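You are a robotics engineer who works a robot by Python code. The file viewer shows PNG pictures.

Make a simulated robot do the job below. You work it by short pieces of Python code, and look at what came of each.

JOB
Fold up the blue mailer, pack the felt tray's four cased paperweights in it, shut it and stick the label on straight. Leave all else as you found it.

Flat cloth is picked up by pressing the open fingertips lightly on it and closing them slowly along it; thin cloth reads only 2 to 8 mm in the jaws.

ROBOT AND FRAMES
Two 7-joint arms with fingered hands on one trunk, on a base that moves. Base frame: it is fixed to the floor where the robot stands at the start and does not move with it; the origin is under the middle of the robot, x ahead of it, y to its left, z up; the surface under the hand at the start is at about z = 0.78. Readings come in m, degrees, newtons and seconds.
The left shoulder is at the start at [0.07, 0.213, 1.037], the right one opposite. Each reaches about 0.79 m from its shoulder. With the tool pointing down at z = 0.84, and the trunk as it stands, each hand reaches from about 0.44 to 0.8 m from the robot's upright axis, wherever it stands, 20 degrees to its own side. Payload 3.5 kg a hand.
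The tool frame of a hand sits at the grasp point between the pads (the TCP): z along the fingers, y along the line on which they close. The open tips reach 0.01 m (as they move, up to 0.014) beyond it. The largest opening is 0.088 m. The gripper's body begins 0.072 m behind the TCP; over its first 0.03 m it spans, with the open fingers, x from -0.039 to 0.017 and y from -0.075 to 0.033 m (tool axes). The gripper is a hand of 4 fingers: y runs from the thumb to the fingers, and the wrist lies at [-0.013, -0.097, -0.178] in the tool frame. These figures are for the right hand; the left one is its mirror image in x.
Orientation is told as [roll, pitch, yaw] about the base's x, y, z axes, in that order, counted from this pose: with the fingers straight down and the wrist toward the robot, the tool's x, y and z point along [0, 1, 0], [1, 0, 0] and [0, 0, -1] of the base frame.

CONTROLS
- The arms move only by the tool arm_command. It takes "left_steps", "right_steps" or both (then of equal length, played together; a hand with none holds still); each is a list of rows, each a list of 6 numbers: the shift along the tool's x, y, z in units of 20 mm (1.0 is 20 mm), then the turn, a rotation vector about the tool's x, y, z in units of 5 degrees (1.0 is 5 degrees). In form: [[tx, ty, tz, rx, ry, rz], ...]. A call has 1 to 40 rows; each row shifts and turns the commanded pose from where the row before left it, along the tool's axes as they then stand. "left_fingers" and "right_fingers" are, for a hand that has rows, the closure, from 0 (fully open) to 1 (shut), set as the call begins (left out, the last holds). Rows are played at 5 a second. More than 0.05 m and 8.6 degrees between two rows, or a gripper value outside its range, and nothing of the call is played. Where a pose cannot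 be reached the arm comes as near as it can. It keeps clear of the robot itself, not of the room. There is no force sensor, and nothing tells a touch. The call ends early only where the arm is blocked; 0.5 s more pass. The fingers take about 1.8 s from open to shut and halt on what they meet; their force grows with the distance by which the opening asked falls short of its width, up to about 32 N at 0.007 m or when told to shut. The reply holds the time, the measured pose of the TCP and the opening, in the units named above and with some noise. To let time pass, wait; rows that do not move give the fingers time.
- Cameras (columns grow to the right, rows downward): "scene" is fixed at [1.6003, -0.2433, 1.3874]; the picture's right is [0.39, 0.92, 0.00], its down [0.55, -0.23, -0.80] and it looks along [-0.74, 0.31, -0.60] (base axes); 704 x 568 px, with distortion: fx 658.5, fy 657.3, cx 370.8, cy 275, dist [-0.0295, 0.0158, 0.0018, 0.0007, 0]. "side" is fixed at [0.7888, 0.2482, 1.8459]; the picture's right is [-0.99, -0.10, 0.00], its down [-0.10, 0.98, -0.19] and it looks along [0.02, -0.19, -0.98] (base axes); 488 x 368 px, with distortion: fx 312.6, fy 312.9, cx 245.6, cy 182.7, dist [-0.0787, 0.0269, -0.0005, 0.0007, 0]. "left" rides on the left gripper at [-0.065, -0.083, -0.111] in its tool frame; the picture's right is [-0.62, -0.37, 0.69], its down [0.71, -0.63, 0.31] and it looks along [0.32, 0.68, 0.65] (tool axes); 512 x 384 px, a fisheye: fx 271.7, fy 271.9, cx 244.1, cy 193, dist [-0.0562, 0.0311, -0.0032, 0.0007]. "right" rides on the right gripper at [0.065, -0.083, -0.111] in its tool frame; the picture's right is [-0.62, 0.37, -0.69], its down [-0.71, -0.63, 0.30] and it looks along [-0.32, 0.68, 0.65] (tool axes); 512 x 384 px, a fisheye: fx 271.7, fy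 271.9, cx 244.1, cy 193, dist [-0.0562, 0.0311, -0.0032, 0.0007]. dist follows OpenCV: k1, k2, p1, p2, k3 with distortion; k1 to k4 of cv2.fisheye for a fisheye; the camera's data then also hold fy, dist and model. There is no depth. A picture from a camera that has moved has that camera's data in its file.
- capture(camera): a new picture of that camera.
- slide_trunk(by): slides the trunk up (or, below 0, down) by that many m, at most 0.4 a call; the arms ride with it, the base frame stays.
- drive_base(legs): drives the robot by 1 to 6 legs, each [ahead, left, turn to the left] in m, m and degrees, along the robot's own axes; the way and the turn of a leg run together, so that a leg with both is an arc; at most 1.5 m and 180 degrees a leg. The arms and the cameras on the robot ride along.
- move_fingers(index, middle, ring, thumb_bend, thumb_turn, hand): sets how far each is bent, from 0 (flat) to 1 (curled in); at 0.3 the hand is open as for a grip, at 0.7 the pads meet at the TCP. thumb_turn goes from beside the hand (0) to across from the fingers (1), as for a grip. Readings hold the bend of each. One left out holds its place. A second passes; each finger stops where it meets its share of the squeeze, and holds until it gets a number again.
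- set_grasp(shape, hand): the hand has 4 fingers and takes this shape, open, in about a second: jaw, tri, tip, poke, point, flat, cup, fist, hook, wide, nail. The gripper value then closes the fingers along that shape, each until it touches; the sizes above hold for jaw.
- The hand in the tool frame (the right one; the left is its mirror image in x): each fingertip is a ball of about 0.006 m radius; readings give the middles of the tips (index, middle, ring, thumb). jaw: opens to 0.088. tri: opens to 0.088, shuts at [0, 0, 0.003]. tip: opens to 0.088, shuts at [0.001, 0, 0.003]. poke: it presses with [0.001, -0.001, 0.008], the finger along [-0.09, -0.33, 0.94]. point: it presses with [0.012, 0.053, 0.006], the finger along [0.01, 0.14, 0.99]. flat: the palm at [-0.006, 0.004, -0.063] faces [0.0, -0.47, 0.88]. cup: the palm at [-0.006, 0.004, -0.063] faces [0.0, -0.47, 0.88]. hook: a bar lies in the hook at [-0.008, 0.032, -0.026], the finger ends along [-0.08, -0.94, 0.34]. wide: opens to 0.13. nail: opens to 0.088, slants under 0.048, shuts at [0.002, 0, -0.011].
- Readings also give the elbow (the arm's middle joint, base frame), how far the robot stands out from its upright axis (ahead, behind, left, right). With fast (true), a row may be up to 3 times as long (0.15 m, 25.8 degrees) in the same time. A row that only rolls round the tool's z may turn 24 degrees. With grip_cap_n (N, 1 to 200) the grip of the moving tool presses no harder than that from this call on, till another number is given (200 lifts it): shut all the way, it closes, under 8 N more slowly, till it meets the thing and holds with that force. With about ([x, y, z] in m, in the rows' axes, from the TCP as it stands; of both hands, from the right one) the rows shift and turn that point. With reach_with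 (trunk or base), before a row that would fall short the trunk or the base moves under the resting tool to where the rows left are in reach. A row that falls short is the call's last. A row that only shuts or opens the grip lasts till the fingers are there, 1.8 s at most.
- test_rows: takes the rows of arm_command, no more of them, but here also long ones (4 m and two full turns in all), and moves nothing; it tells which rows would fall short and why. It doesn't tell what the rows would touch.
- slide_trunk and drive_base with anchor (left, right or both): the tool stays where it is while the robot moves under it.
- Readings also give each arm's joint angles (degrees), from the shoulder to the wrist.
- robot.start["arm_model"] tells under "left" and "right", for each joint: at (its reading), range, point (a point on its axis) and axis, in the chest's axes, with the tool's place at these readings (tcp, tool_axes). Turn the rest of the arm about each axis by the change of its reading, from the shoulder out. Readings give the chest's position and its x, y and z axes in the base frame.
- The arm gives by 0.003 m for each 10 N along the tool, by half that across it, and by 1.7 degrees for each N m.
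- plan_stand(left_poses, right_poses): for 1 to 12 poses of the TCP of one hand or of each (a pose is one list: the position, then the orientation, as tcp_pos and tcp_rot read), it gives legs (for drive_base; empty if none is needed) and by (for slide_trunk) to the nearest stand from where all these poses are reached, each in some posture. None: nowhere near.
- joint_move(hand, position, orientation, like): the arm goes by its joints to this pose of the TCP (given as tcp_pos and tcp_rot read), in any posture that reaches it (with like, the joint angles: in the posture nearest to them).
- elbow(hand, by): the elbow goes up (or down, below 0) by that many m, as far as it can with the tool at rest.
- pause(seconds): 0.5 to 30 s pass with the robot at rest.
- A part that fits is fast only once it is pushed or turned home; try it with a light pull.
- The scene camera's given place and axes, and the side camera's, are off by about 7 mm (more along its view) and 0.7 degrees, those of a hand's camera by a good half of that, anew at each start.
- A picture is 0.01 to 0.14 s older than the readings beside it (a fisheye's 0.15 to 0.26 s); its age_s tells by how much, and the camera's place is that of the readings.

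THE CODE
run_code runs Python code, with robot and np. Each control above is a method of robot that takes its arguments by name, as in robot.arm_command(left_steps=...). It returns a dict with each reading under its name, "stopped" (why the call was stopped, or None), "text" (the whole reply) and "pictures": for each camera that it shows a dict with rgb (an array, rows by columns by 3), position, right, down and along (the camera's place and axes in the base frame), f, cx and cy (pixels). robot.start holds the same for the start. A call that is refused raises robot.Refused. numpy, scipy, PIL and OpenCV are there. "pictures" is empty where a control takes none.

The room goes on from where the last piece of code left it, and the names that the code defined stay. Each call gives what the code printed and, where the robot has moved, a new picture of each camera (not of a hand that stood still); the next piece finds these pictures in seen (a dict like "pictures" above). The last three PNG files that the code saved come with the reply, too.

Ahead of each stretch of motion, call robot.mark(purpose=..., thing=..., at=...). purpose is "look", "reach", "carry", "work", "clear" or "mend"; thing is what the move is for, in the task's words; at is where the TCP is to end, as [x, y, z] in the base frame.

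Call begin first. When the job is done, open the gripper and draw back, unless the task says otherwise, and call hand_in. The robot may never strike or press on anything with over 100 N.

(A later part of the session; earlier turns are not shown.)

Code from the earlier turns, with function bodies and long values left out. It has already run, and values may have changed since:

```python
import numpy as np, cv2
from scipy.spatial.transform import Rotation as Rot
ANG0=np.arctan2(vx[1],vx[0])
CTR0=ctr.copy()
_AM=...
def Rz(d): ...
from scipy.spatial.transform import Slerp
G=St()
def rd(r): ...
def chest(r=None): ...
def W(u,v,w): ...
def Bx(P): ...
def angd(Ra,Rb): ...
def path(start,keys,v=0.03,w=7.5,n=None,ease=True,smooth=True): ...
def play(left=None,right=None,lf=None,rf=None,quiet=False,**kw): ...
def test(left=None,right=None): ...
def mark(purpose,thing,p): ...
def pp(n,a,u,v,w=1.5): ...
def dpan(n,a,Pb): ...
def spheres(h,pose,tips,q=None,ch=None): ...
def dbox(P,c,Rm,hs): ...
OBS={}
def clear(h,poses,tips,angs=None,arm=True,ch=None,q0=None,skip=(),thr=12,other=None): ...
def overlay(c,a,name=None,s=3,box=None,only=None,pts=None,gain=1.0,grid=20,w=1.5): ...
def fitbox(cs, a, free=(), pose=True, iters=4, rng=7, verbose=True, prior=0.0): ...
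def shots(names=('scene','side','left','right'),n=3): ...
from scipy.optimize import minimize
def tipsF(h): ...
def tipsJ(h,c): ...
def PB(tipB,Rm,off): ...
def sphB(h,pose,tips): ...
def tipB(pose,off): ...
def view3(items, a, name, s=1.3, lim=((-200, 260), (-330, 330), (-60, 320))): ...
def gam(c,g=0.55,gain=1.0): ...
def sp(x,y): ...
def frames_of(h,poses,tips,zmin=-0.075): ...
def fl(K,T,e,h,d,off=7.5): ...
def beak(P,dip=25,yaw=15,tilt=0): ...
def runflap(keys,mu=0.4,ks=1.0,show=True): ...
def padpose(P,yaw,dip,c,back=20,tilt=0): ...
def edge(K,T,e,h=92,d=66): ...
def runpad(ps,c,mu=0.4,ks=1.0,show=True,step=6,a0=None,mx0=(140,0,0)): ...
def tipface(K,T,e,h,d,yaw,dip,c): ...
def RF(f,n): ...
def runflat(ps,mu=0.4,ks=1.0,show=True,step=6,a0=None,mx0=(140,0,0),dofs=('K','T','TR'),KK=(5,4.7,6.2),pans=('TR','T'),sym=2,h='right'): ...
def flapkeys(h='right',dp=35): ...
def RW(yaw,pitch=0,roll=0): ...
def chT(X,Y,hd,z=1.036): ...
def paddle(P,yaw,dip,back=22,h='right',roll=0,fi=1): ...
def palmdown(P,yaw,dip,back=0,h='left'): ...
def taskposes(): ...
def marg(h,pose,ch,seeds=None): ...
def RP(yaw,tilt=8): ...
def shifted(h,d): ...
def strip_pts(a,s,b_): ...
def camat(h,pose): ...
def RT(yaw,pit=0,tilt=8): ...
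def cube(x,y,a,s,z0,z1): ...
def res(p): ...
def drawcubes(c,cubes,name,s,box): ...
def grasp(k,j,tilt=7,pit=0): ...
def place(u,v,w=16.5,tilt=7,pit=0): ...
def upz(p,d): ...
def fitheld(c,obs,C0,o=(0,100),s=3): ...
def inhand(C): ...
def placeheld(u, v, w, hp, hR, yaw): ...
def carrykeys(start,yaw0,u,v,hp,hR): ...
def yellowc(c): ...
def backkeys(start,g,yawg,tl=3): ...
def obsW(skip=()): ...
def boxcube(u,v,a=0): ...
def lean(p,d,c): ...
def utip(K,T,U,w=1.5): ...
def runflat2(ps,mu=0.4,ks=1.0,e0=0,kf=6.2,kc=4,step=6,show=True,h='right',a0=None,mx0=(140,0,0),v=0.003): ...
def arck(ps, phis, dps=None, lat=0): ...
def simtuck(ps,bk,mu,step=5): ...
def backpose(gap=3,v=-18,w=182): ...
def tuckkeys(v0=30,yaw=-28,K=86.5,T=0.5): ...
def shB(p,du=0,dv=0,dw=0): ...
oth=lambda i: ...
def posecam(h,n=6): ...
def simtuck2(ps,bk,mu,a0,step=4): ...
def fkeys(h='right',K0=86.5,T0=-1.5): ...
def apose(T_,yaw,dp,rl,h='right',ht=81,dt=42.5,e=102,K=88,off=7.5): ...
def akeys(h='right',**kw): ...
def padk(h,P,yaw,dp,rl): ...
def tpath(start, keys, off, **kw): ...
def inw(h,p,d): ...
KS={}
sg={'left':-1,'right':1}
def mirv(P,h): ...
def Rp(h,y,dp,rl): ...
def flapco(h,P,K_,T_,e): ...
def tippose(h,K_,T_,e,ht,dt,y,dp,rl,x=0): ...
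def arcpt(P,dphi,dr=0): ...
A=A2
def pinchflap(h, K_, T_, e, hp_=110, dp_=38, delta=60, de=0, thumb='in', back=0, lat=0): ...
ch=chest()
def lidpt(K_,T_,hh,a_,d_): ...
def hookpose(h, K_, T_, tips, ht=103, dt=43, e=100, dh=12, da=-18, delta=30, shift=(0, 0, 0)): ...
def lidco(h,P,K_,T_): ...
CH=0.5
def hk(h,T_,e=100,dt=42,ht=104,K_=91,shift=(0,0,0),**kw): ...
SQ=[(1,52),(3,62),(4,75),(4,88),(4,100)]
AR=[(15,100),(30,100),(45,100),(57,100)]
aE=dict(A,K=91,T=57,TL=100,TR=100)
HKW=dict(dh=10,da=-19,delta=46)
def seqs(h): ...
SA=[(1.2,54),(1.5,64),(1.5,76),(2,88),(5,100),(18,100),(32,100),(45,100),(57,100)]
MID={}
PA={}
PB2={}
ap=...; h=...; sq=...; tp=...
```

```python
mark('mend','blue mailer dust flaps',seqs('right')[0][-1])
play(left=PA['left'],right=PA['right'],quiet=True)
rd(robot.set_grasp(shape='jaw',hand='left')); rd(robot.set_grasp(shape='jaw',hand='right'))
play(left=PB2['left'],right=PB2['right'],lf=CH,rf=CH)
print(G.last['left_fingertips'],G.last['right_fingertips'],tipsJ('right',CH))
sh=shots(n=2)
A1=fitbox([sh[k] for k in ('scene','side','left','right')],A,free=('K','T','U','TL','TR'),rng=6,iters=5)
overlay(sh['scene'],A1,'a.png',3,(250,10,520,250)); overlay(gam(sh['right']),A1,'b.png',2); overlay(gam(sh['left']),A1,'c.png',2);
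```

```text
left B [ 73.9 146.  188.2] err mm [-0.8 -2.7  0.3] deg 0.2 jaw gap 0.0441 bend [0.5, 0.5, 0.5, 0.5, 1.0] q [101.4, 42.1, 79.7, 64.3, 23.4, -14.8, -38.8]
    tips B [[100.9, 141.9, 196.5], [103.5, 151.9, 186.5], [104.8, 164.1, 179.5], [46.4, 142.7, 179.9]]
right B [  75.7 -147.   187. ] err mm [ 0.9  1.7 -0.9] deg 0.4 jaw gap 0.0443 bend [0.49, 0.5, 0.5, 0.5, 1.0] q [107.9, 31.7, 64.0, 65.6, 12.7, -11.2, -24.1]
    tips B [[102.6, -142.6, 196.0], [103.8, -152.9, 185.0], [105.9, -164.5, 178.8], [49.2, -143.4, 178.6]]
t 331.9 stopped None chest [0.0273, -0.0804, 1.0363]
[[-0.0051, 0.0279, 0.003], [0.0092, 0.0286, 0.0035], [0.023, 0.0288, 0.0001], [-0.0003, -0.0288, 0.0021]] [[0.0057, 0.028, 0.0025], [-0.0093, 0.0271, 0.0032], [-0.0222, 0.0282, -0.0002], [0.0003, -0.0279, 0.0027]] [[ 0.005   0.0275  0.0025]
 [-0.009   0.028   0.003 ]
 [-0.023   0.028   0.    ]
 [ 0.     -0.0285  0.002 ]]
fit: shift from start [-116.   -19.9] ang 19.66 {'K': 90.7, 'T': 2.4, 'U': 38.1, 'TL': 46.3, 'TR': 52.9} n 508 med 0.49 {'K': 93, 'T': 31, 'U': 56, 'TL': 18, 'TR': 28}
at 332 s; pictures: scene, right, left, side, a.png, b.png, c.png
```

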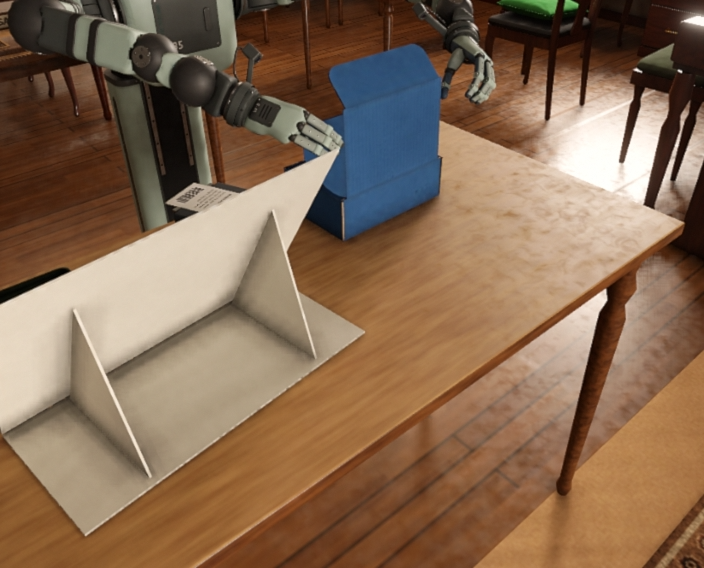

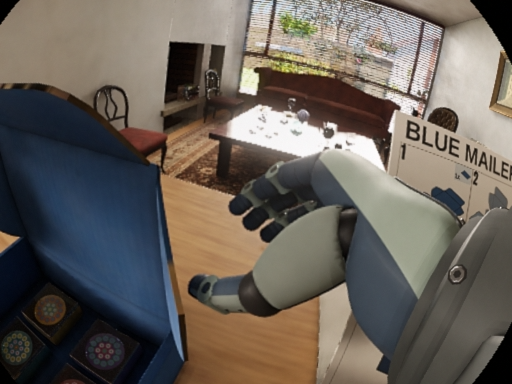

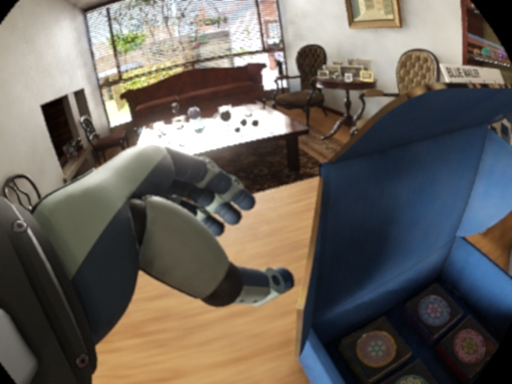

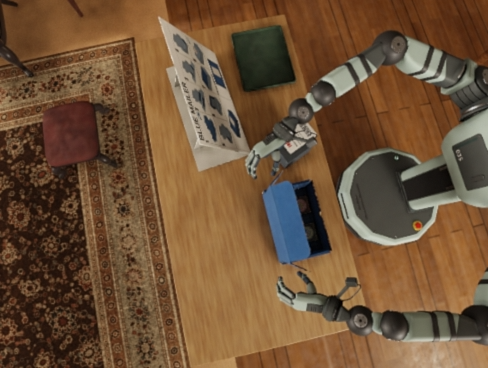

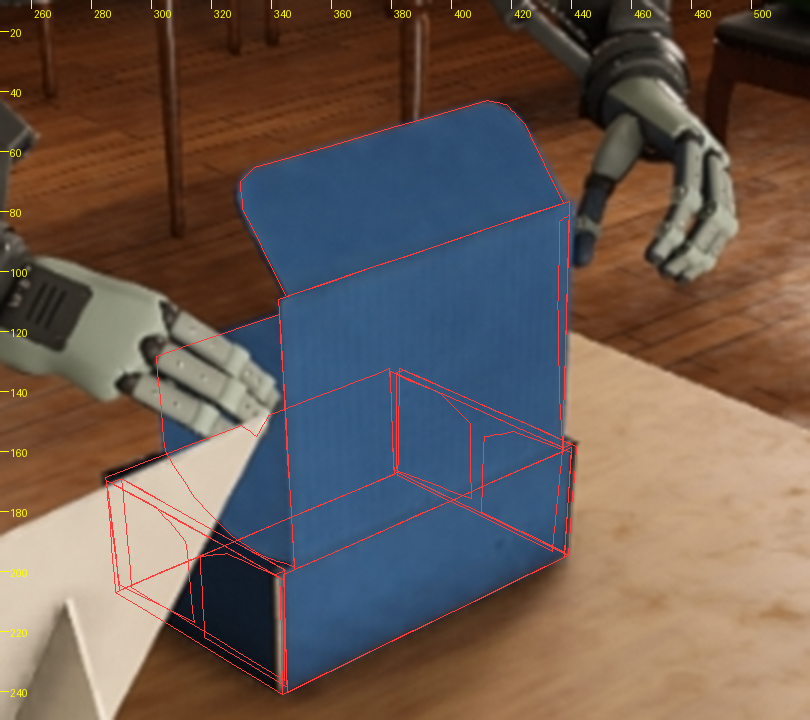

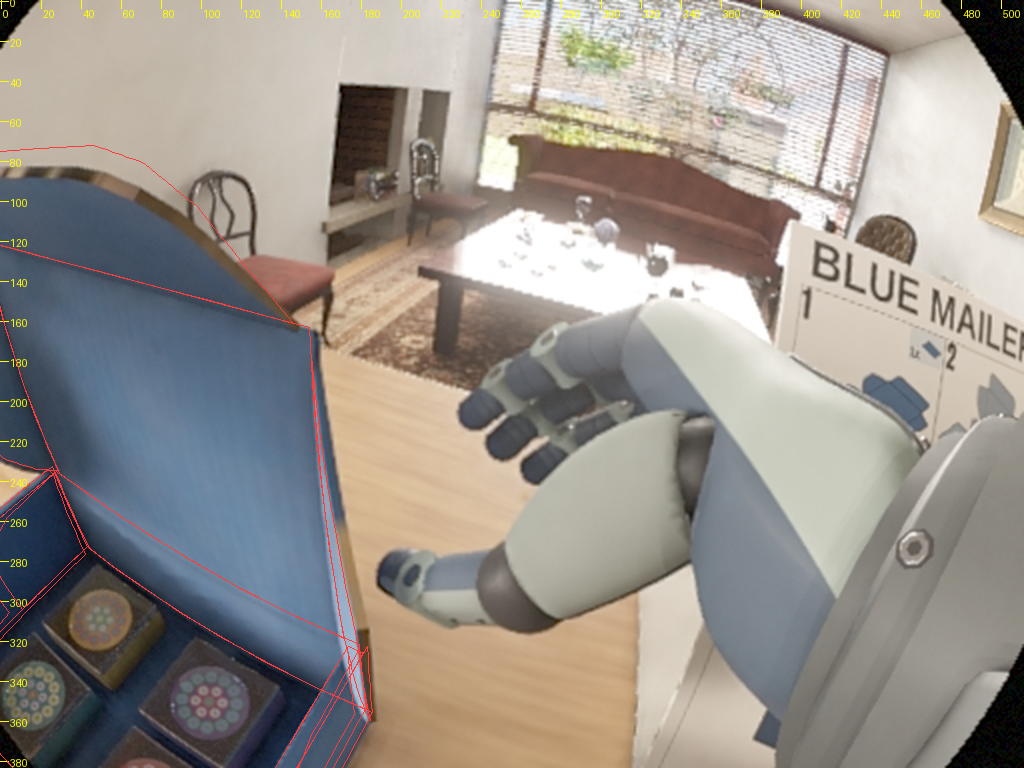

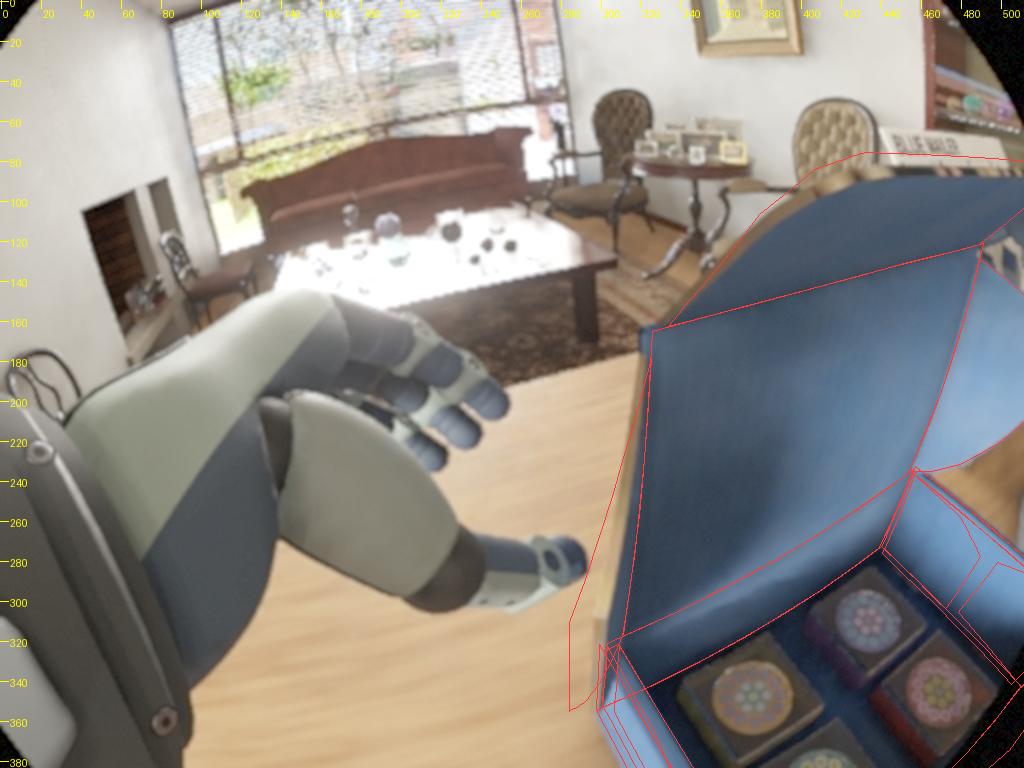

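```python
def setshift(dx,dy,ang): G.C=CTR0[:2]+Rz(np.degrees(ANG0))[:2,:2]@np.array([dx,dy])/1000; G.A=ang
setshift(-116.0,-20.4,19.2)
XX=0.5
def seqs(h):
    sq=[hk(h,T_,e,da=da,shift=(0,-x*XX/2,0)) for T_,e,da,x in [(1.2,54,3,0),(1.5,64,-3,0.5),(1.5,76,-9,1),(2,88,-14,1.5),(5,100,-19,2)]]
    ar=[hk(h,T_,100,delta=dl,dh=dh,shift=(0,-XX,0)) for T_,dl,dh in [(18,47,9),(32,49,6),(45,52,3),(57,55,0)]]
    return sq,ar
oT={h:tipsJ(h,CH)[3] for h in KS}
P4={h:tpath(G.cmd[h],seqs(h)[0],oT[h],v=0.009,w=5,n=8) for h in KS}
mark('work','blue mailer dust flaps',P4['right'][-1])
play(left=P4['left'],right=P4['right'])
sh=shots(n=2)
A1=fitbox([sh[k] for k in ('scene','side','left','right')],dict(A,T=5,TL=100,TR=100),free=('K','T','U','TL','TR'),rng=7,iters=5)
overlay(sh['scene'],A1,'a.png',3,(250,10,520,250)); overlay(gam(sh['right']),A1,'b.png',2); overlay(gam(sh['left']),A1,'c.png',2);
```

```text
left B [ 48.6  97.9 186. ] err mm [ 1.  -0.   0.4] deg 0.3 jaw gap 0.0457 bend [0.5, 0.5, 0.5, 0.47, 1.0] q [102.6, 34.3, 74.2, 53.7, 19.7, -38.1, -51.2]
    tips B [[70.8, 82.6, 195.3], [78.1, 91.3, 186.6], [84.8, 102.6, 181.0], [21.9, 105.8, 174.2]]
right B [ 50.9 -96.6 183.7] err mm [ 3.2  1.3 -1.9] deg 0.1 jaw gap 0.0449 bend [0.49, 0.5, 0.5, 0.5, 1.0] q [106.0, 24.6, 61.4, 54.7, 4.6, -33.2, -35.4]
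    tips B [[73.0, -81.3, 193.7], [79.2, -91.0, 184.0], [86.2, -101.4, 179.2], [25.5, -106.1, 173.0]]
t 334.0 stopped None chest [0.0277, -0.0803, 1.0363]
fit: shift from start [-115.9  -19. ] ang 19.71 {'K': 92.5, 'T': 6.9, 'U': 40.3, 'TL': 108.1, 'TR': 101.2} n 475 med 0.44 {'K': 69, 'T': 17, 'U': 44, 'TL': 30, 'TR': 26}
at 334 s; pictures: scene, right, left, side, a.png, b.png, c.png
```

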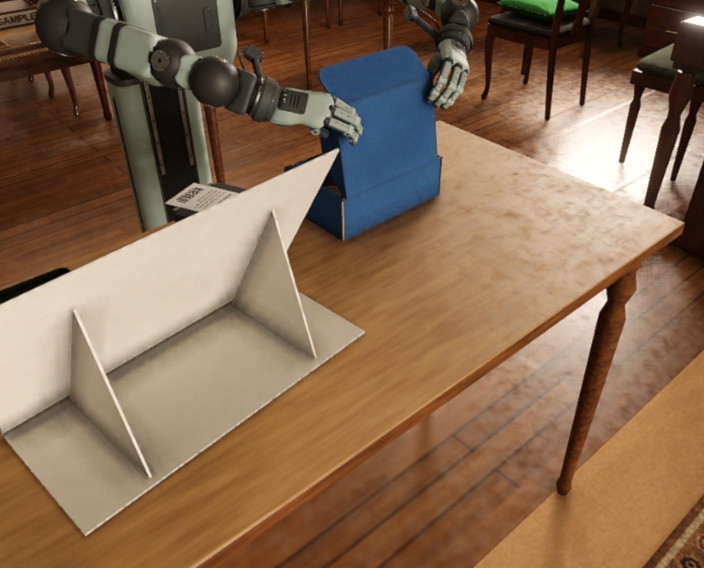

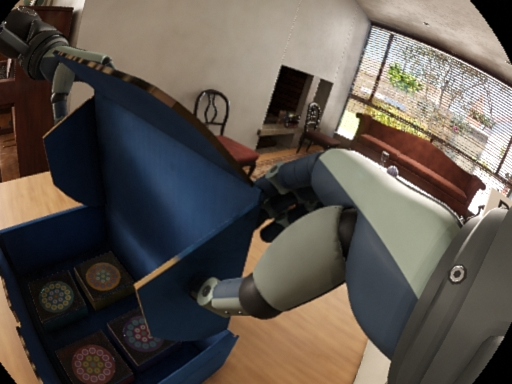

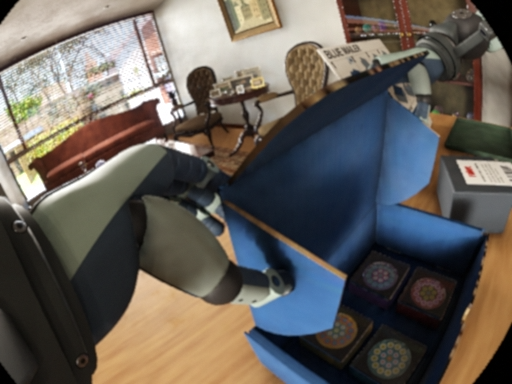

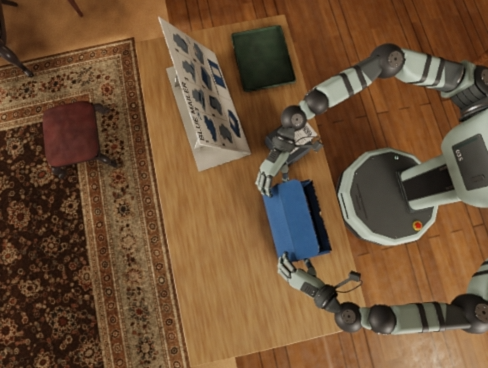

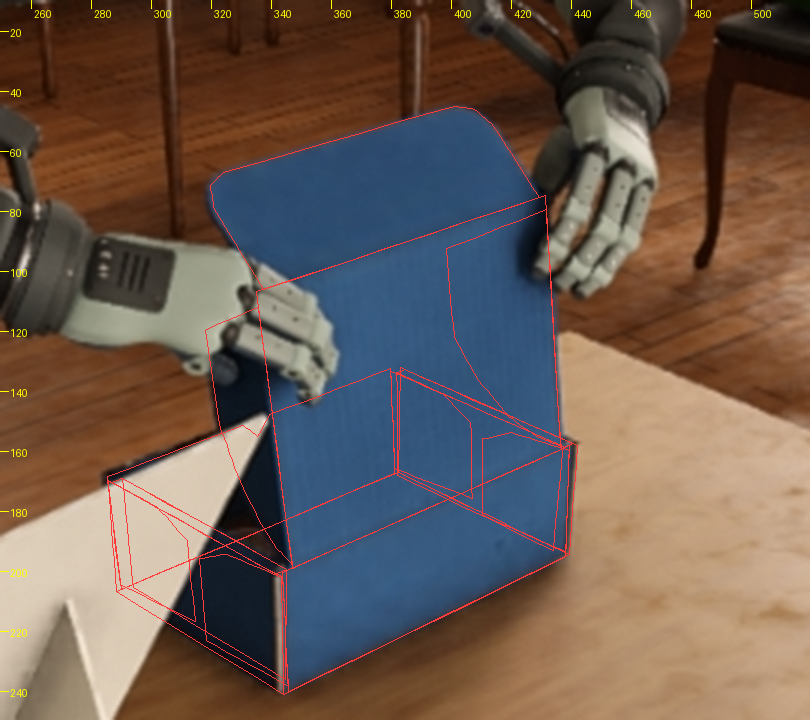

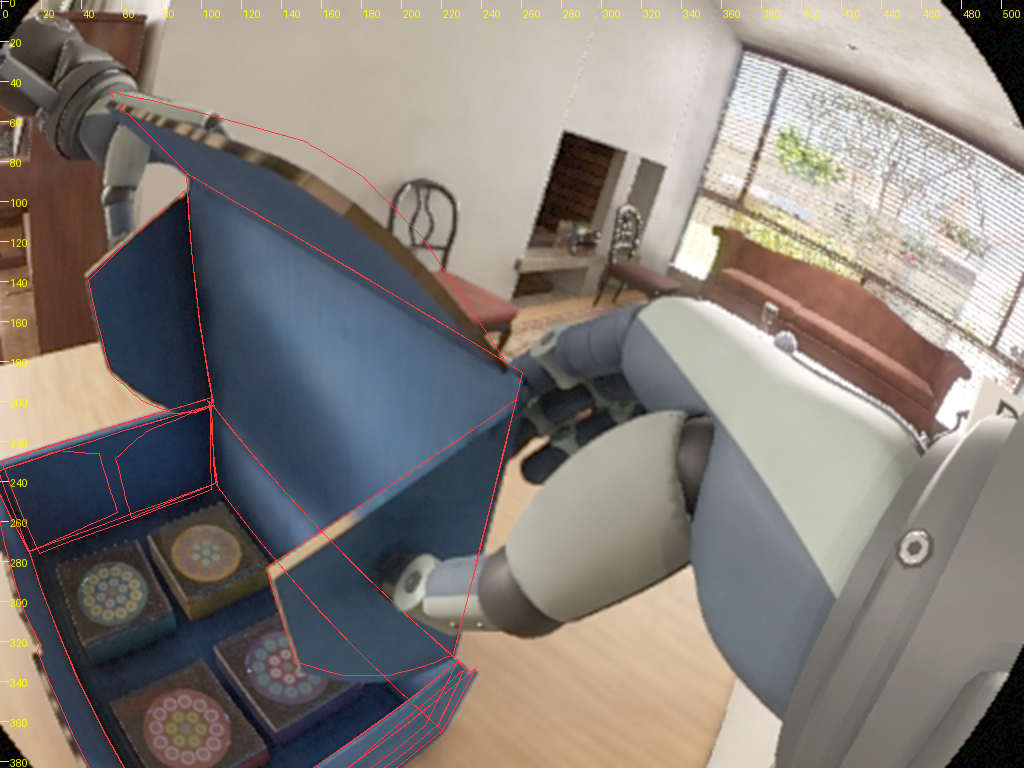

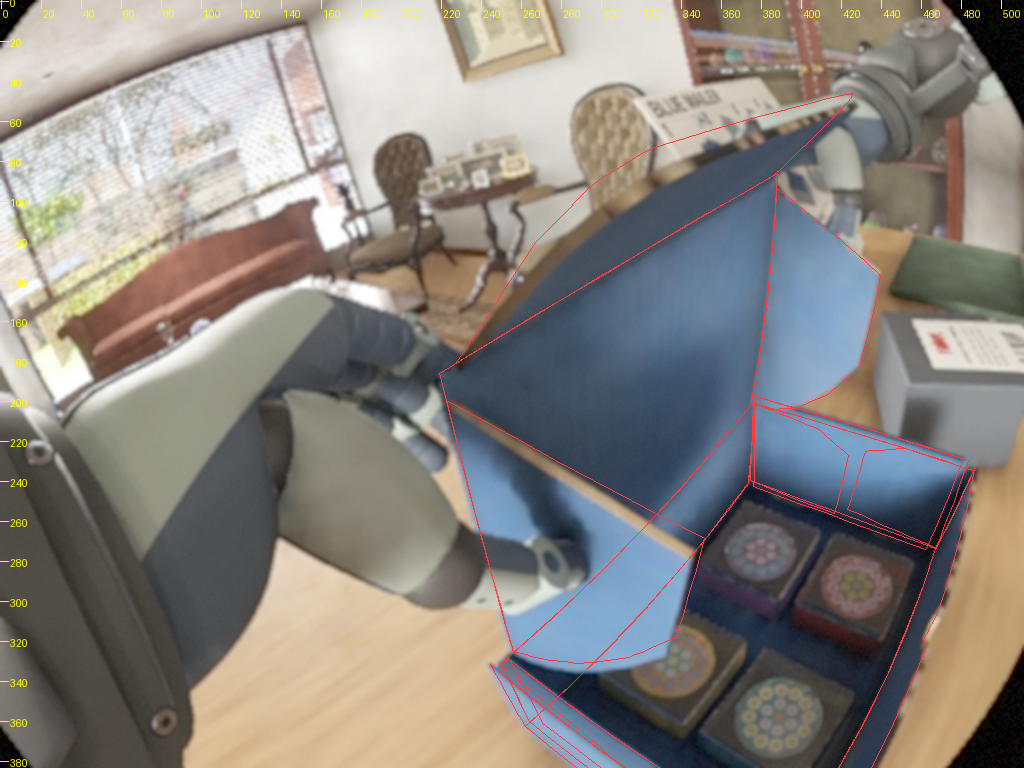

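```python
A=dict(A1,TL=103,TR=101,U=46)
setshift(-116.0,-19.8,19.4)
def ark(h): return [hk(h,T_,100,delta=dl,dh=dh,K_=91.5,shift=(0,-XX,0)) for T_,dl,dh in [(18,47,9),(32,49,6),(45,52,3),(56,55,0)]]
P5={h:tpath(G.cmd[h],ark(h),oT[h],v=0.011,w=5,n=12,ease=False) for h in KS}
mark('work','blue mailer lid',P5['right'][-1])
play(left=P5['left'][:7],right=P5['right'][:7])
sh=shots(n=2)
A1=fitbox([sh[k] for k in ('scene','side','left','right')],dict(A,T=36),free=('K','T','U'),rng=10,iters=6)
overlay(sh['scene'],A1,'a.png',3,(250,40,520,250)); overlay(gam(sh['right']),A1,'b.png',2); overlay(gam(sh['left']),A1,'c.png',2);
```

```text
left B [ -3.9  97.2 157.5] err mm [-2.2 -0.6  1.5] deg 0.2 jaw gap 0.0451 bend [0.5, 0.5, 0.5, 0.49, 1.0] q [93.4, 54.2, 79.1, 90.7, 1.9, -8.1, -72.6]
    tips B [[12.2, 81.4, 175.4], [22.7, 91.5, 170.8], [30.5, 103.3, 169.4], [-22.6, 105.7, 136.0]]
right B [ -1.  -97.4 156. ] err mm [0.6 0.3 0. ] deg 0.4 jaw gap 0.045 bend [0.5, 0.5, 0.5, 0.51, 1.0] q [105.4, 39.8, 57.3, 88.9, -12.5, -0.6, -60.5]
    tips B [[15.1, -82.0, 174.0], [24.4, -92.5, 168.5], [32.3, -103.2, 167.9], [-18.9, -105.9, 135.1]]
t 335.9 stopped None chest [0.0275, -0.0816, 1.0352]
fit: shift from start [-117.8  -19. ] ang 20.11 {'K': 90.5, 'T': 33.9, 'U': 39.9} n 548 med 0.50 {'K': 93, 'T': 12, 'U': 63}
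at 336 s; pictures: scene, right, left, side, a.png, b.png, c.png
```

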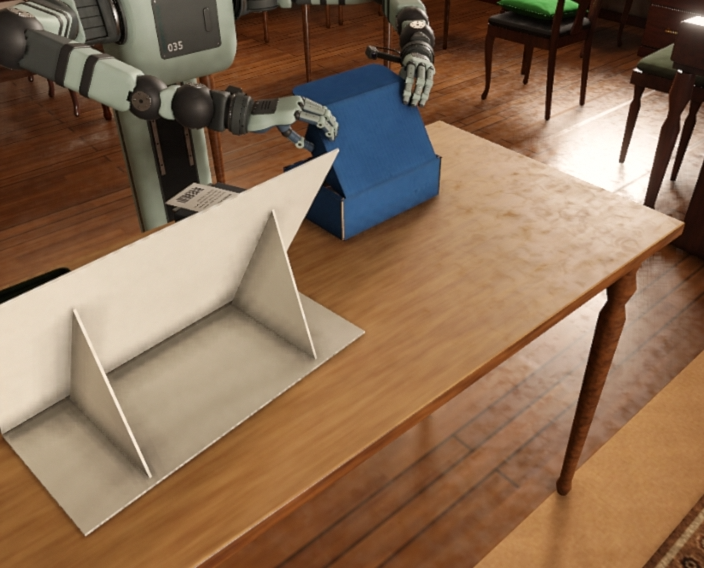

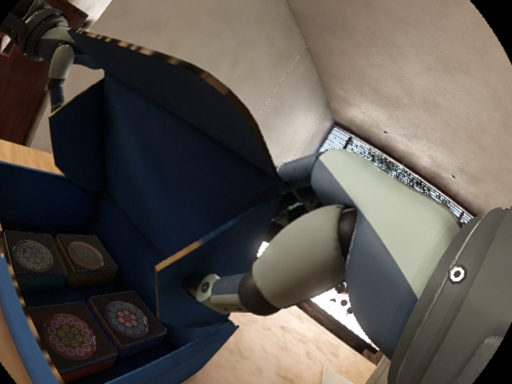

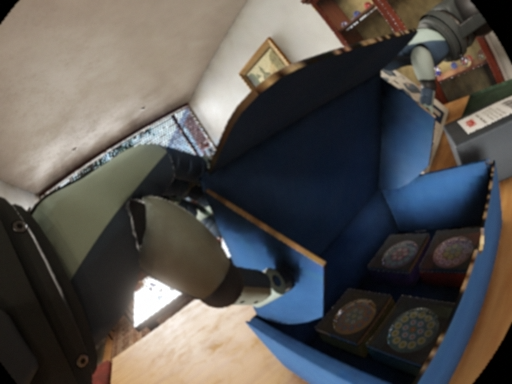

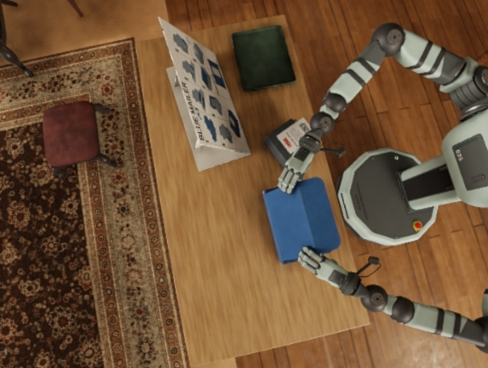

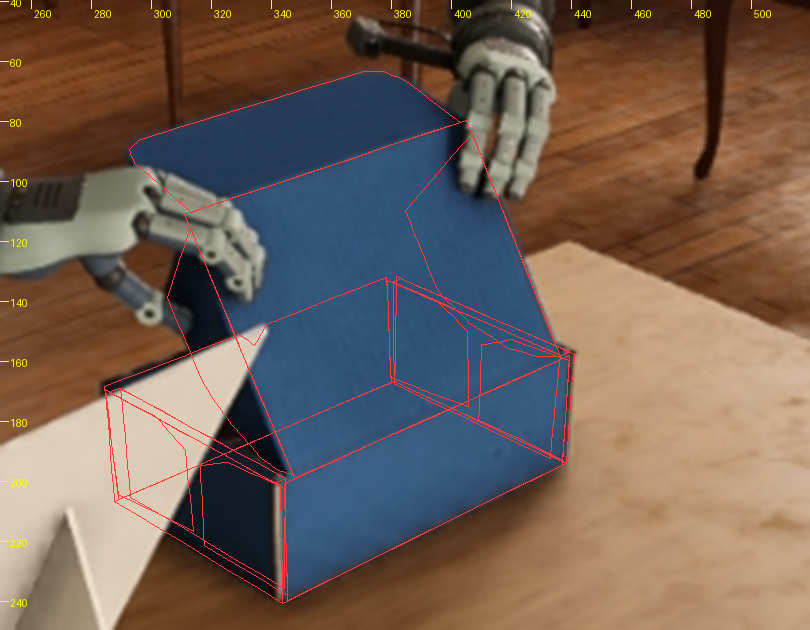

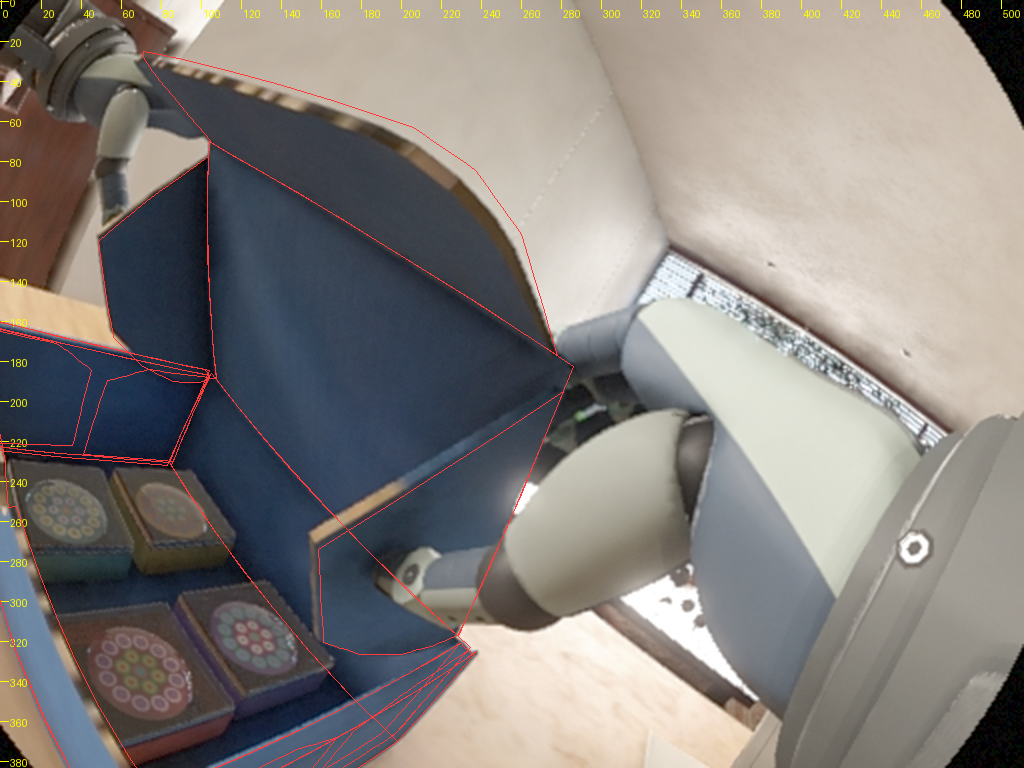

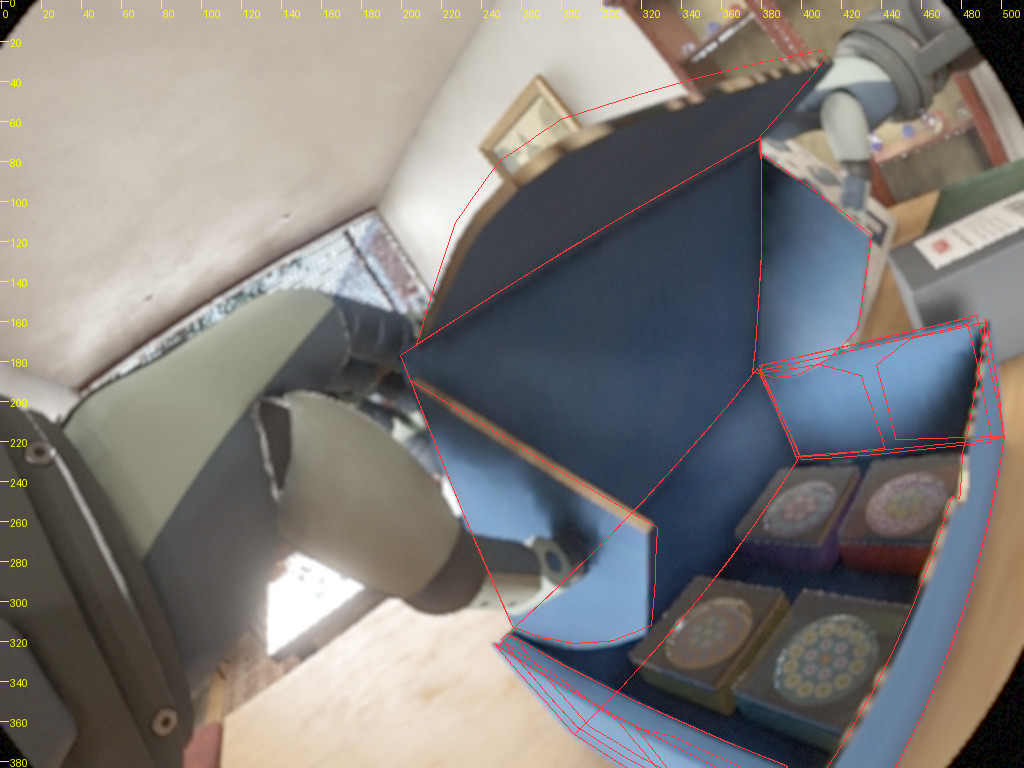

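```python
play(left=P5['left'][7:],right=P5['right'][7:])
sh=shots(n=2)
A1=fitbox([sh[k] for k in ('scene','side','left','right')],dict(A,K=90.5,T=55,U=46),free=('K','T','U'),rng=8,iters=6)
overlay(sh['scene'],A1,'a.png',3,(250,40,520,250)); overlay(gam(sh['right']),A1,'b.png',2); overlay(gam(sh['left']),A1,'c.png',2);
```

```text
left B [-21.2  96.1 120.3] err mm [-1.  -1.1 -0.2] deg 0.1 jaw gap 0.0437 bend [0.49, 0.5, 0.5, 0.5, 1.0] q [83.5, 57.4, 74.7, 100.2, -20.9, 3.5, -95.5]
    tips B [[-9.2, 80.2, 140.5], [0.3, 90.8, 140.9], [7.2, 103.1, 142.7], [-33.4, 105.8, 96.1]]
right B [-22.6 -97.1 120.4] err mm [-0.   0.5 -0.1] deg 0.3 jaw gap 0.0443 bend [0.5, 0.5, 0.5, 0.51, 1.0] q [97.5, 41.2, 52.6, 98.0, -33.1, 14.9, -86.9]
    tips B [[-10.1, -81.4, 139.9], [-1.8, -93.2, 139.9], [4.8, -104.6, 142.4], [-34.1, -105.9, 95.5]]
t 337.4 stopped None chest [0.0272, -0.0817, 1.0352]
fit: shift from start [-118.3  -19.6] ang 19.86 {'K': 90.4, 'T': 55.8, 'U': 42.1} n 492 med 0.49 {'K': 93, 'T': 11, 'U': 52}
at 338 s; pictures: scene, right, left, side, a.png, b.png, c.png
```

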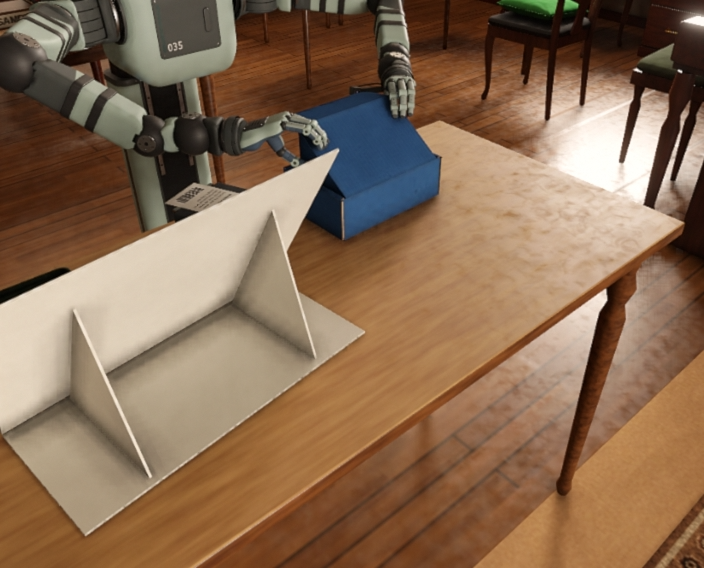

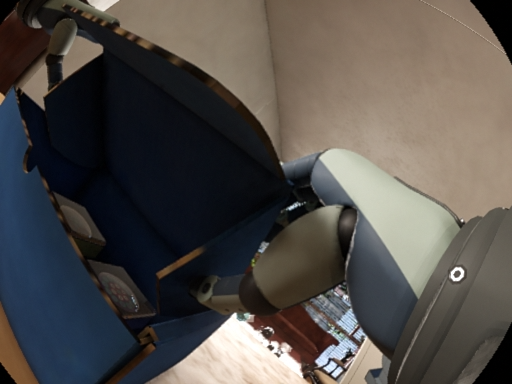

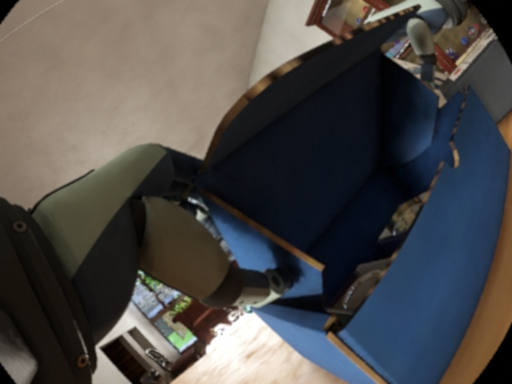

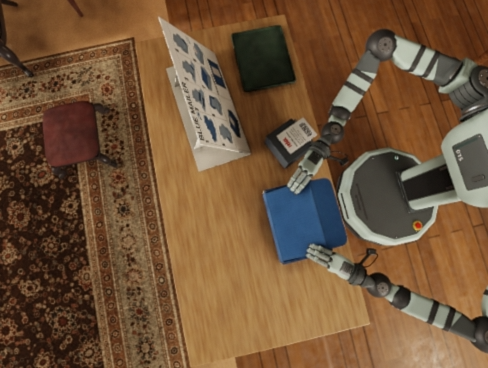

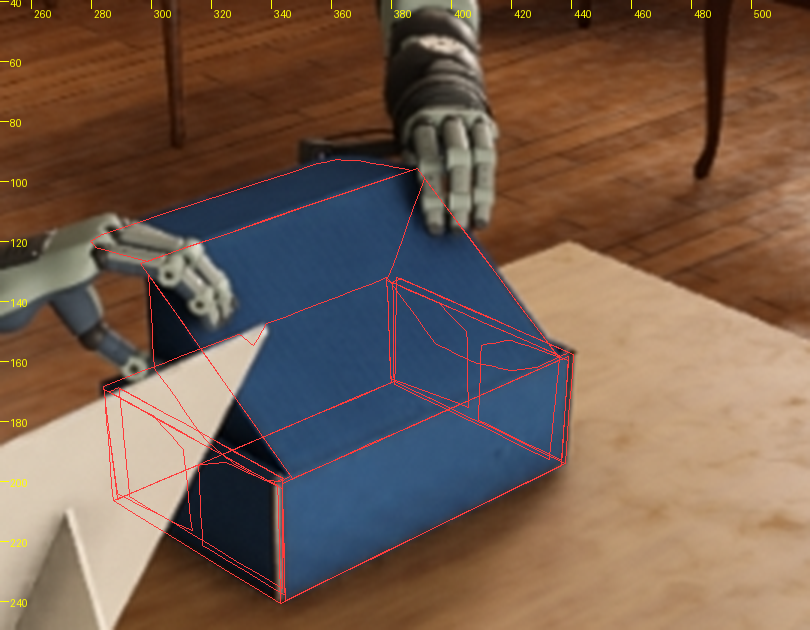

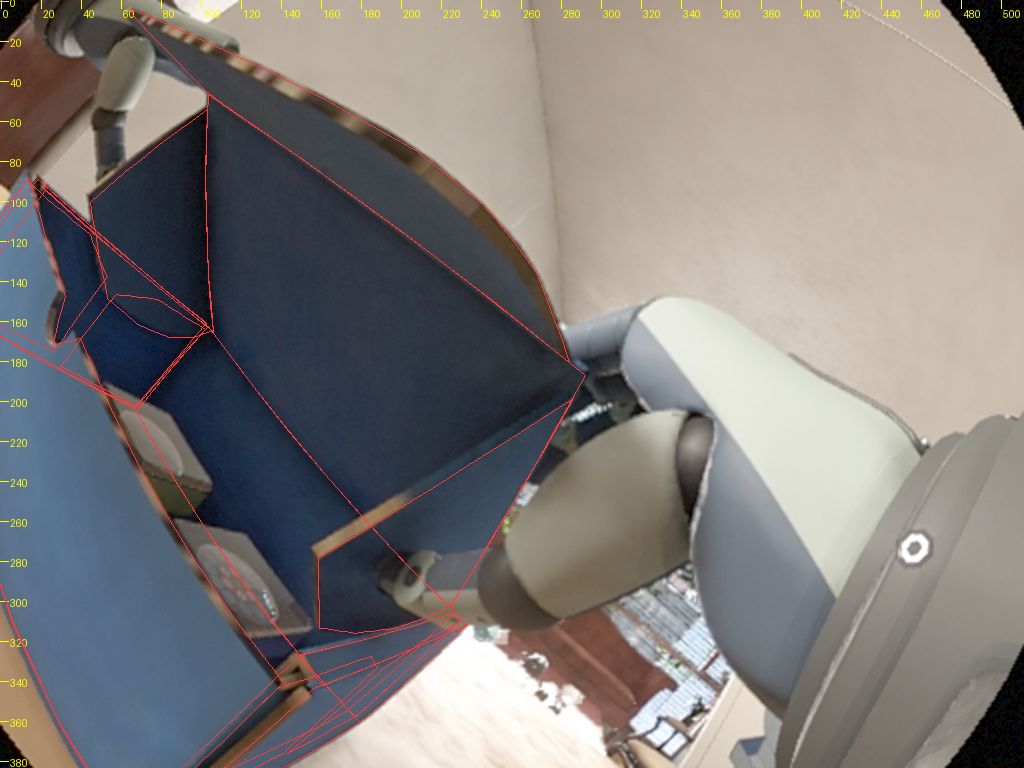

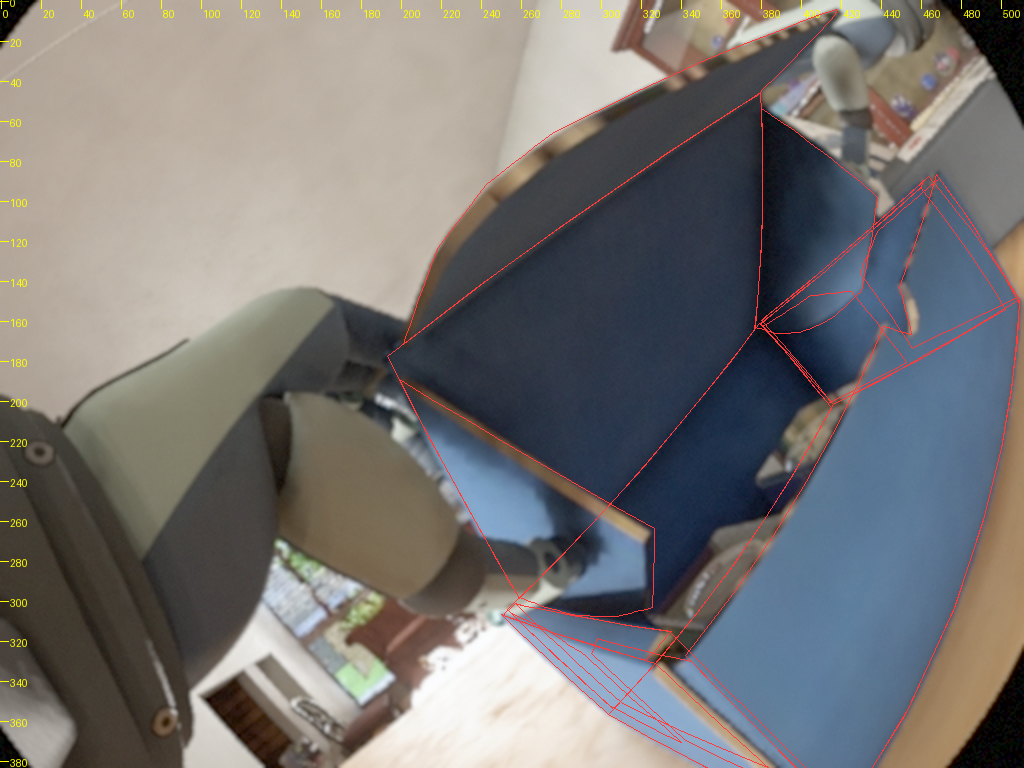

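```python
A=dict(A1,U=45.5,TL=90.3,TR=90.3)
ch=chest(); shR=Bx(ch[0]+ch[1]@_AM['right']['pt'][1]); print('shoulder',shR)
for h in KS:
    cur=G.cmd[h]; print(h,np.round(Rz(-G.A)@cur[1],2).T.tolist())
rs=np.random.RandomState(1); cand=[]; curR=G.cmd['right'][1]
WR=np.array([-0.013,-0.097,-0.178])
def gapsall(h,pose,tips,a,pans=('K','T','TR','SR','PR','IR')):
    P,r,N=spheres(h,pose,tips); Pb=Bx(P); g=np.min([dpan(n,a,Pb)-r*1000 for n in pans],0)
    g2=np.min([(dbox(P,*OBS[k])-r)*1000 for k in ('card','disp','label','table')],0); return g,g2,N
for it in range(9000):
    c=rs.choice([0,0.25,0.5,0.75,1.0]); tp=tipsJ('right',c)
    Rm=Rot.from_rotvec(rs.normal(size=3)*0.6).as_matrix()@hk('right',4)[1]
    fi=np.argmin((tp[:3]@(Rz(-G.A)@Rm).T)[:,0]); v=rs.uniform(-104,-75); w=rs.uniform(48,67)
    pose=PB((77+1.5+6,v,w),Rm,tp[fi]); d=np.linalg.norm(tipB(pose,WR)-shR)
    if d>572: continue
    g,g2,N=gapsall('right',pose,tp,A)
    k=~np.isin(N,['idxT','midT','ringT']); P_=sphB('right',pose,tp)[0]
    ins=(np.abs(P_[:,0])<77)&(np.abs(P_[:,1])<118)&(P_[:,2]<76+(76-P_[:,0])*0.67)
    if ins.any() or g[k].min()<1 or g2.min()<14 or g.min()<-0.5: continue
    cand.append((angd(Rm,curR),c,fi,v,w,d,g[k].min(),str(N[k][g[k].argmin()]),g2.min(),pose))
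cand.sort(key=lambda x:x[0]-x[3]*1.0); print(len(cand))
for x in cand[:12]: print([round(float(y),1) if not isinstance(y,str) else y for y in x[:-1]],round(marg('right',x[-1],ch)[0]),np.round(Rz(-G.A)@x[-1][1],2).T[1:].tolist())
```

```text
shoulder [-582.58374028 -240.50959688  255.27330402]
left [[0.64, 0.77, -0.03], [0.47, -0.36, 0.8], [0.61, -0.53, -0.59]]
right [[-0.63, 0.78, 0.03], [0.48, 0.35, 0.8], [0.62, 0.52, -0.59]]
2
[83.4, 1.0, 2.0, -78.9, 64.8, 534.1, 1.0, 'ring', 49.2] 41 [[0.89, -0.44, -0.13], [0.31, 0.78, -0.54]]
[100.8, 0.8, 2.0, -95.0, 59.7, 565.3, 1.2, 'thT', 49.2] 38 [[0.84, -0.28, -0.46], [0.08, 0.91, -0.4]]
at 338 s; pictures: none, as the robot has not moved
```

```python
def stoppose(x,c):
    tp=tipsJ('right',c); Rm=Rot.from_rotvec(x[:3]).as_matrix()@curR
    fi=np.argmin((tp[:3]@(Rz(-G.A)@Rm).T)[:,0]); return PB((84.5,x[3]*100,x[4]*100),Rm,tp[fi]),tp,fi
def cost(x,c,vb=False):
    pose,tp,fi=stoppose(x,c); g,g2,N=gapsall('right',pose,tp,A); P_,r_,_=sphB('right',pose,tp)
    ins=(np.abs(P_[:,0])<77)&(np.abs(P_[:,1])<118)&(P_[:,2]<76+(76-P_[:,0])*0.67); g=np.where(ins,-g-2*r_,g)
    k=np.isin(N,['idxT','midT','ringT','idx','mid','ring']); d=np.linalg.norm(tipB(pose,WR)-shR)
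    J=(np.minimum(g[k]+0.5,0)**2).sum()*5+(np.minimum(g[~k]-5,0)**2).sum()+(np.minimum(g2-18,0)**2).sum()+max(d-565,0)**2+(np.degrees(np.linalg.norm(x[:3]))/15)**2+max(x[4]*100-62,0)**2+(-x[3]*100-70)*0.5
    if vb: print('c',c,'J %.1f'%J,'fi',fi,'v,w',np.round(x[3:]*100),'rot %.0f'%np.degrees(np.linalg.norm(x[:3])),'d %.0f'%d,'g',round(g[k].min(),1),round(g[~k].min(),1),round(g2.min()),'tips',np.round([tipB(pose,t) for t in tp]).tolist(),np.round(Rz(-G.A)@pose[1],2).T[1:].tolist(),round(marg('right',pose,ch)[0]))
    return J
best={}
for c in (0,0.5,0.8,1.0):
    sols=[minimize(cost,np.r_[Rot.from_matrix(hk('right',4,delta=dl)[1]@curR.T).as_rotvec(),-1.0,0.6],args=(c,),method='Nelder-Mead',options=dict(maxfev=500,initial_simplex=None,xatol=1e-2,fatol=0.05)) for dl in (15,40)]
    s=min(sols,key=lambda s:s.fun); best[c]=s.x; cost(s.x,c,True)
```

```text
c 0 J 33.8 fi 0 v,w [-122.   60.] rot 42 d 495 g -0.5 8.1 18 tips [[84.0, -122.0, 60.0], [89.0, -134.0, 54.0], [91.0, -147.0, 51.0], [-8.0, -134.0, 26.0]] [[0.94, 0.07, 0.33], [0.26, 0.44, -0.86]] 53
c 0.5 J 28.2 fi 0 v,w [-112.   62.] rot 39 d 544 g -0.6 4.9 18 tips [[84.0, -112.0, 62.0], [91.0, -123.0, 55.0], [96.0, -135.0, 51.0], [36.0, -130.0, 40.0]] [[0.9, 0.25, 0.35], [0.15, 0.58, -0.8]] 49
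c 0.8 J 29.0 fi 0 v,w [-119.   62.] rot 31 d 532 g 0.1 4.7 18 tips [[84.0, -119.0, 62.0], [90.0, -131.0, 57.0], [95.0, -144.0, 55.0], [61.0, -130.0, 47.0]] [[0.86, 0.22, 0.46], [0.32, 0.48, -0.82]] 50
c 1.0 J 30.1 fi 0 v,w [-123.   62.] rot 28 d 533 g 1.6 4.7 18 tips [[84.0, -123.0, 62.0], [90.0, -135.0, 58.0], [95.0, -148.0, 56.0], [76.0, -130.0, 54.0]] [[0.83, 0.22, 0.51], [0.37, 0.47, -0.8]] 50
at 338 s; pictures: none, as the robot has not moved
```

```python
cost0=cost
def cost(x,c,vb=False): return cost0(x,c,vb)+max(-x[3]*100-100,0)**2*3
for c in (0,0.25,0.5,0.8,1.0):
    sols=[minimize(cost,np.r_[Rot.from_matrix(hk('right',4,delta=dl,da=da,dh=dh)[1]@curR.T).as_rotvec(),-1.0,0.6],args=(c,),method='Nelder-Mead',options=dict(maxfev=500,xatol=1e-2,fatol=0.05)) for dl,da,dh in ((15,-25,10),(40,-25,10),(25,-25,25))]
    s=min(sols,key=lambda s:s.fun); best[c]=s.x; cost(s.x,c,True)
```

```text
c 0 J 38.6 fi 0 v,w [-100.   63.] rot 62 d 566 g -1.4 4.7 35 tips [[84.0, -100.0, 63.0], [88.0, -109.0, 53.0], [91.0, -121.0, 46.0], [-10.0, -130.0, 60.0]] [[0.97, 0.26, 0.0], [-0.17, 0.64, -0.75]] 43
c 0.25 J 17.4 fi 0 v,w [-85.  62.] rot 45 d 564 g -0.9 4.6 44 tips [[84.0, -85.0, 62.0], [93.0, -96.0, 58.0], [101.0, -108.0, 58.0], [23.0, -130.0, 50.0]] [[0.83, 0.53, 0.16], [0.01, 0.27, -0.96]] 36
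c 0.5 J 18.8 fi 0 v,w [-97.  58.] rot 33 d 565 g -0.7 4.5 29 tips [[84.0, -97.0, 58.0], [94.0, -106.0, 54.0], [102.0, -118.0, 53.0], [45.0, -130.0, 36.0]] [[0.76, 0.53, 0.38], [0.14, 0.43, -0.89]] 42
c 0.8 J 38.9 fi 0 v,w [-101.   62.] rot 44 d 565 g -1.5 2.1 51 tips [[85.0, -101.0, 62.0], [95.0, -110.0, 64.0], [105.0, -119.0, 70.0], [70.0, -128.0, 57.0]] [[0.61, 0.77, 0.2], [0.27, 0.03, -0.96]] 33
c 1.0 J 31.9 fi 2 v,w [-50.  63.] rot 95 d 565 g 0.4 4.0 57 tips [[99.0, -37.0, 83.0], [92.0, -42.0, 72.0], [84.0, -50.0, 63.0], [85.0, -34.0, 84.0]] [[0.86, -0.37, -0.36], [0.15, 0.85, -0.51]] 31
at 338 s; pictures: none, as the robot has not moved
```

```python
CS=0.35
s=minimize(cost,(best[0.25]+best[0.5])/2,args=(CS,),method='Nelder-Mead',options=dict(maxfev=600,xatol=1e-2,fatol=0.03)); cost(s.x,CS,True)
STOP=shB(stoppose(s.x,CS)[0],1,0,0); tpS=tipsJ('right',CS)
CT=0.44; tpL=tipsJ('left',CT); K0=90.4
def Rl(yaw,dip):
    z=np.array([np.cos(np.radians(dip)),0,-np.sin(np.radians(dip))]); y=np.array([-z[2],0,z[0]])
    return Rz(G.A+yaw)@np.c_[np.cross(y,z),y,z]
def tuckpt(T_,U_,l,v=-45,off=7.5): return pp('U',dict(A,K=K0,T=T_,U=U_),303+l,v,1.5-off)
def tk(T_,U_,l,dip,yaw=-24,off=7.5): return PB(tuckpt(T_,U_,l,off=off),Rl(yaw,dip),tpL[3])
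for dip in (42,46,50,54): print(dip,[lidco('right',tipB(tk(55.8,105,50,dip),t),K0,55.8).tolist() for t in tpL[:3]])
for T_,U_ in [(55.8,105),(62,105),(66,105),(70,104)]: print(T_,np.round(pp('U',dict(A,K=K0,T=T_,U=U_),370,0,0),1),np.round(tuckpt(T_,U_,48),1))
print('wall top inner',np.round(pp('F',A,-151,0,3),1),A['F'])
```

```text
c 0.35 J 16.6 fi 0 v,w [-87.  62.] rot 41 d 565 g -0.8 4.6 40 tips [[84.0, -87.0, 62.0], [94.0, -97.0, 59.0], [102.0, -109.0, 59.0], [33.0, -130.0, 46.0]] [[0.79, 0.57, 0.23], [0.07, 0.29, -0.95]] 38
42 [[140.7, -40.6, -7.1], [135.4, -53.1, -10.7], [133.5, -66.8, -14.4]]
46 [[136.7, -39.4, -6.2], [131.4, -51.8, -9.7], [129.4, -65.5, -13.6]]
50 [[132.8, -38.2, -4.9], [127.4, -50.7, -8.4], [125.4, -64.3, -12.5]]
54 [[128.9, -37.2, -3.4], [123.5, -49.6, -6.9], [121.5, -63.2, -11.2]]
55.8 [-72.    0.   97.6] [-71.6 -45.  117.5]
62 [-73.4   0.   81.4] [-75.1 -45.  101.2]
66 [-73.4   0.   70.9] [-76.5 -45.   90.6]
70 [-73.8   0.   60.6] [-77.9 -45.   80.1]
wall top inner [-80.9   0.   75.4] 85.80619809074517
at 338 s; pictures: none, as the robot has not moved
```

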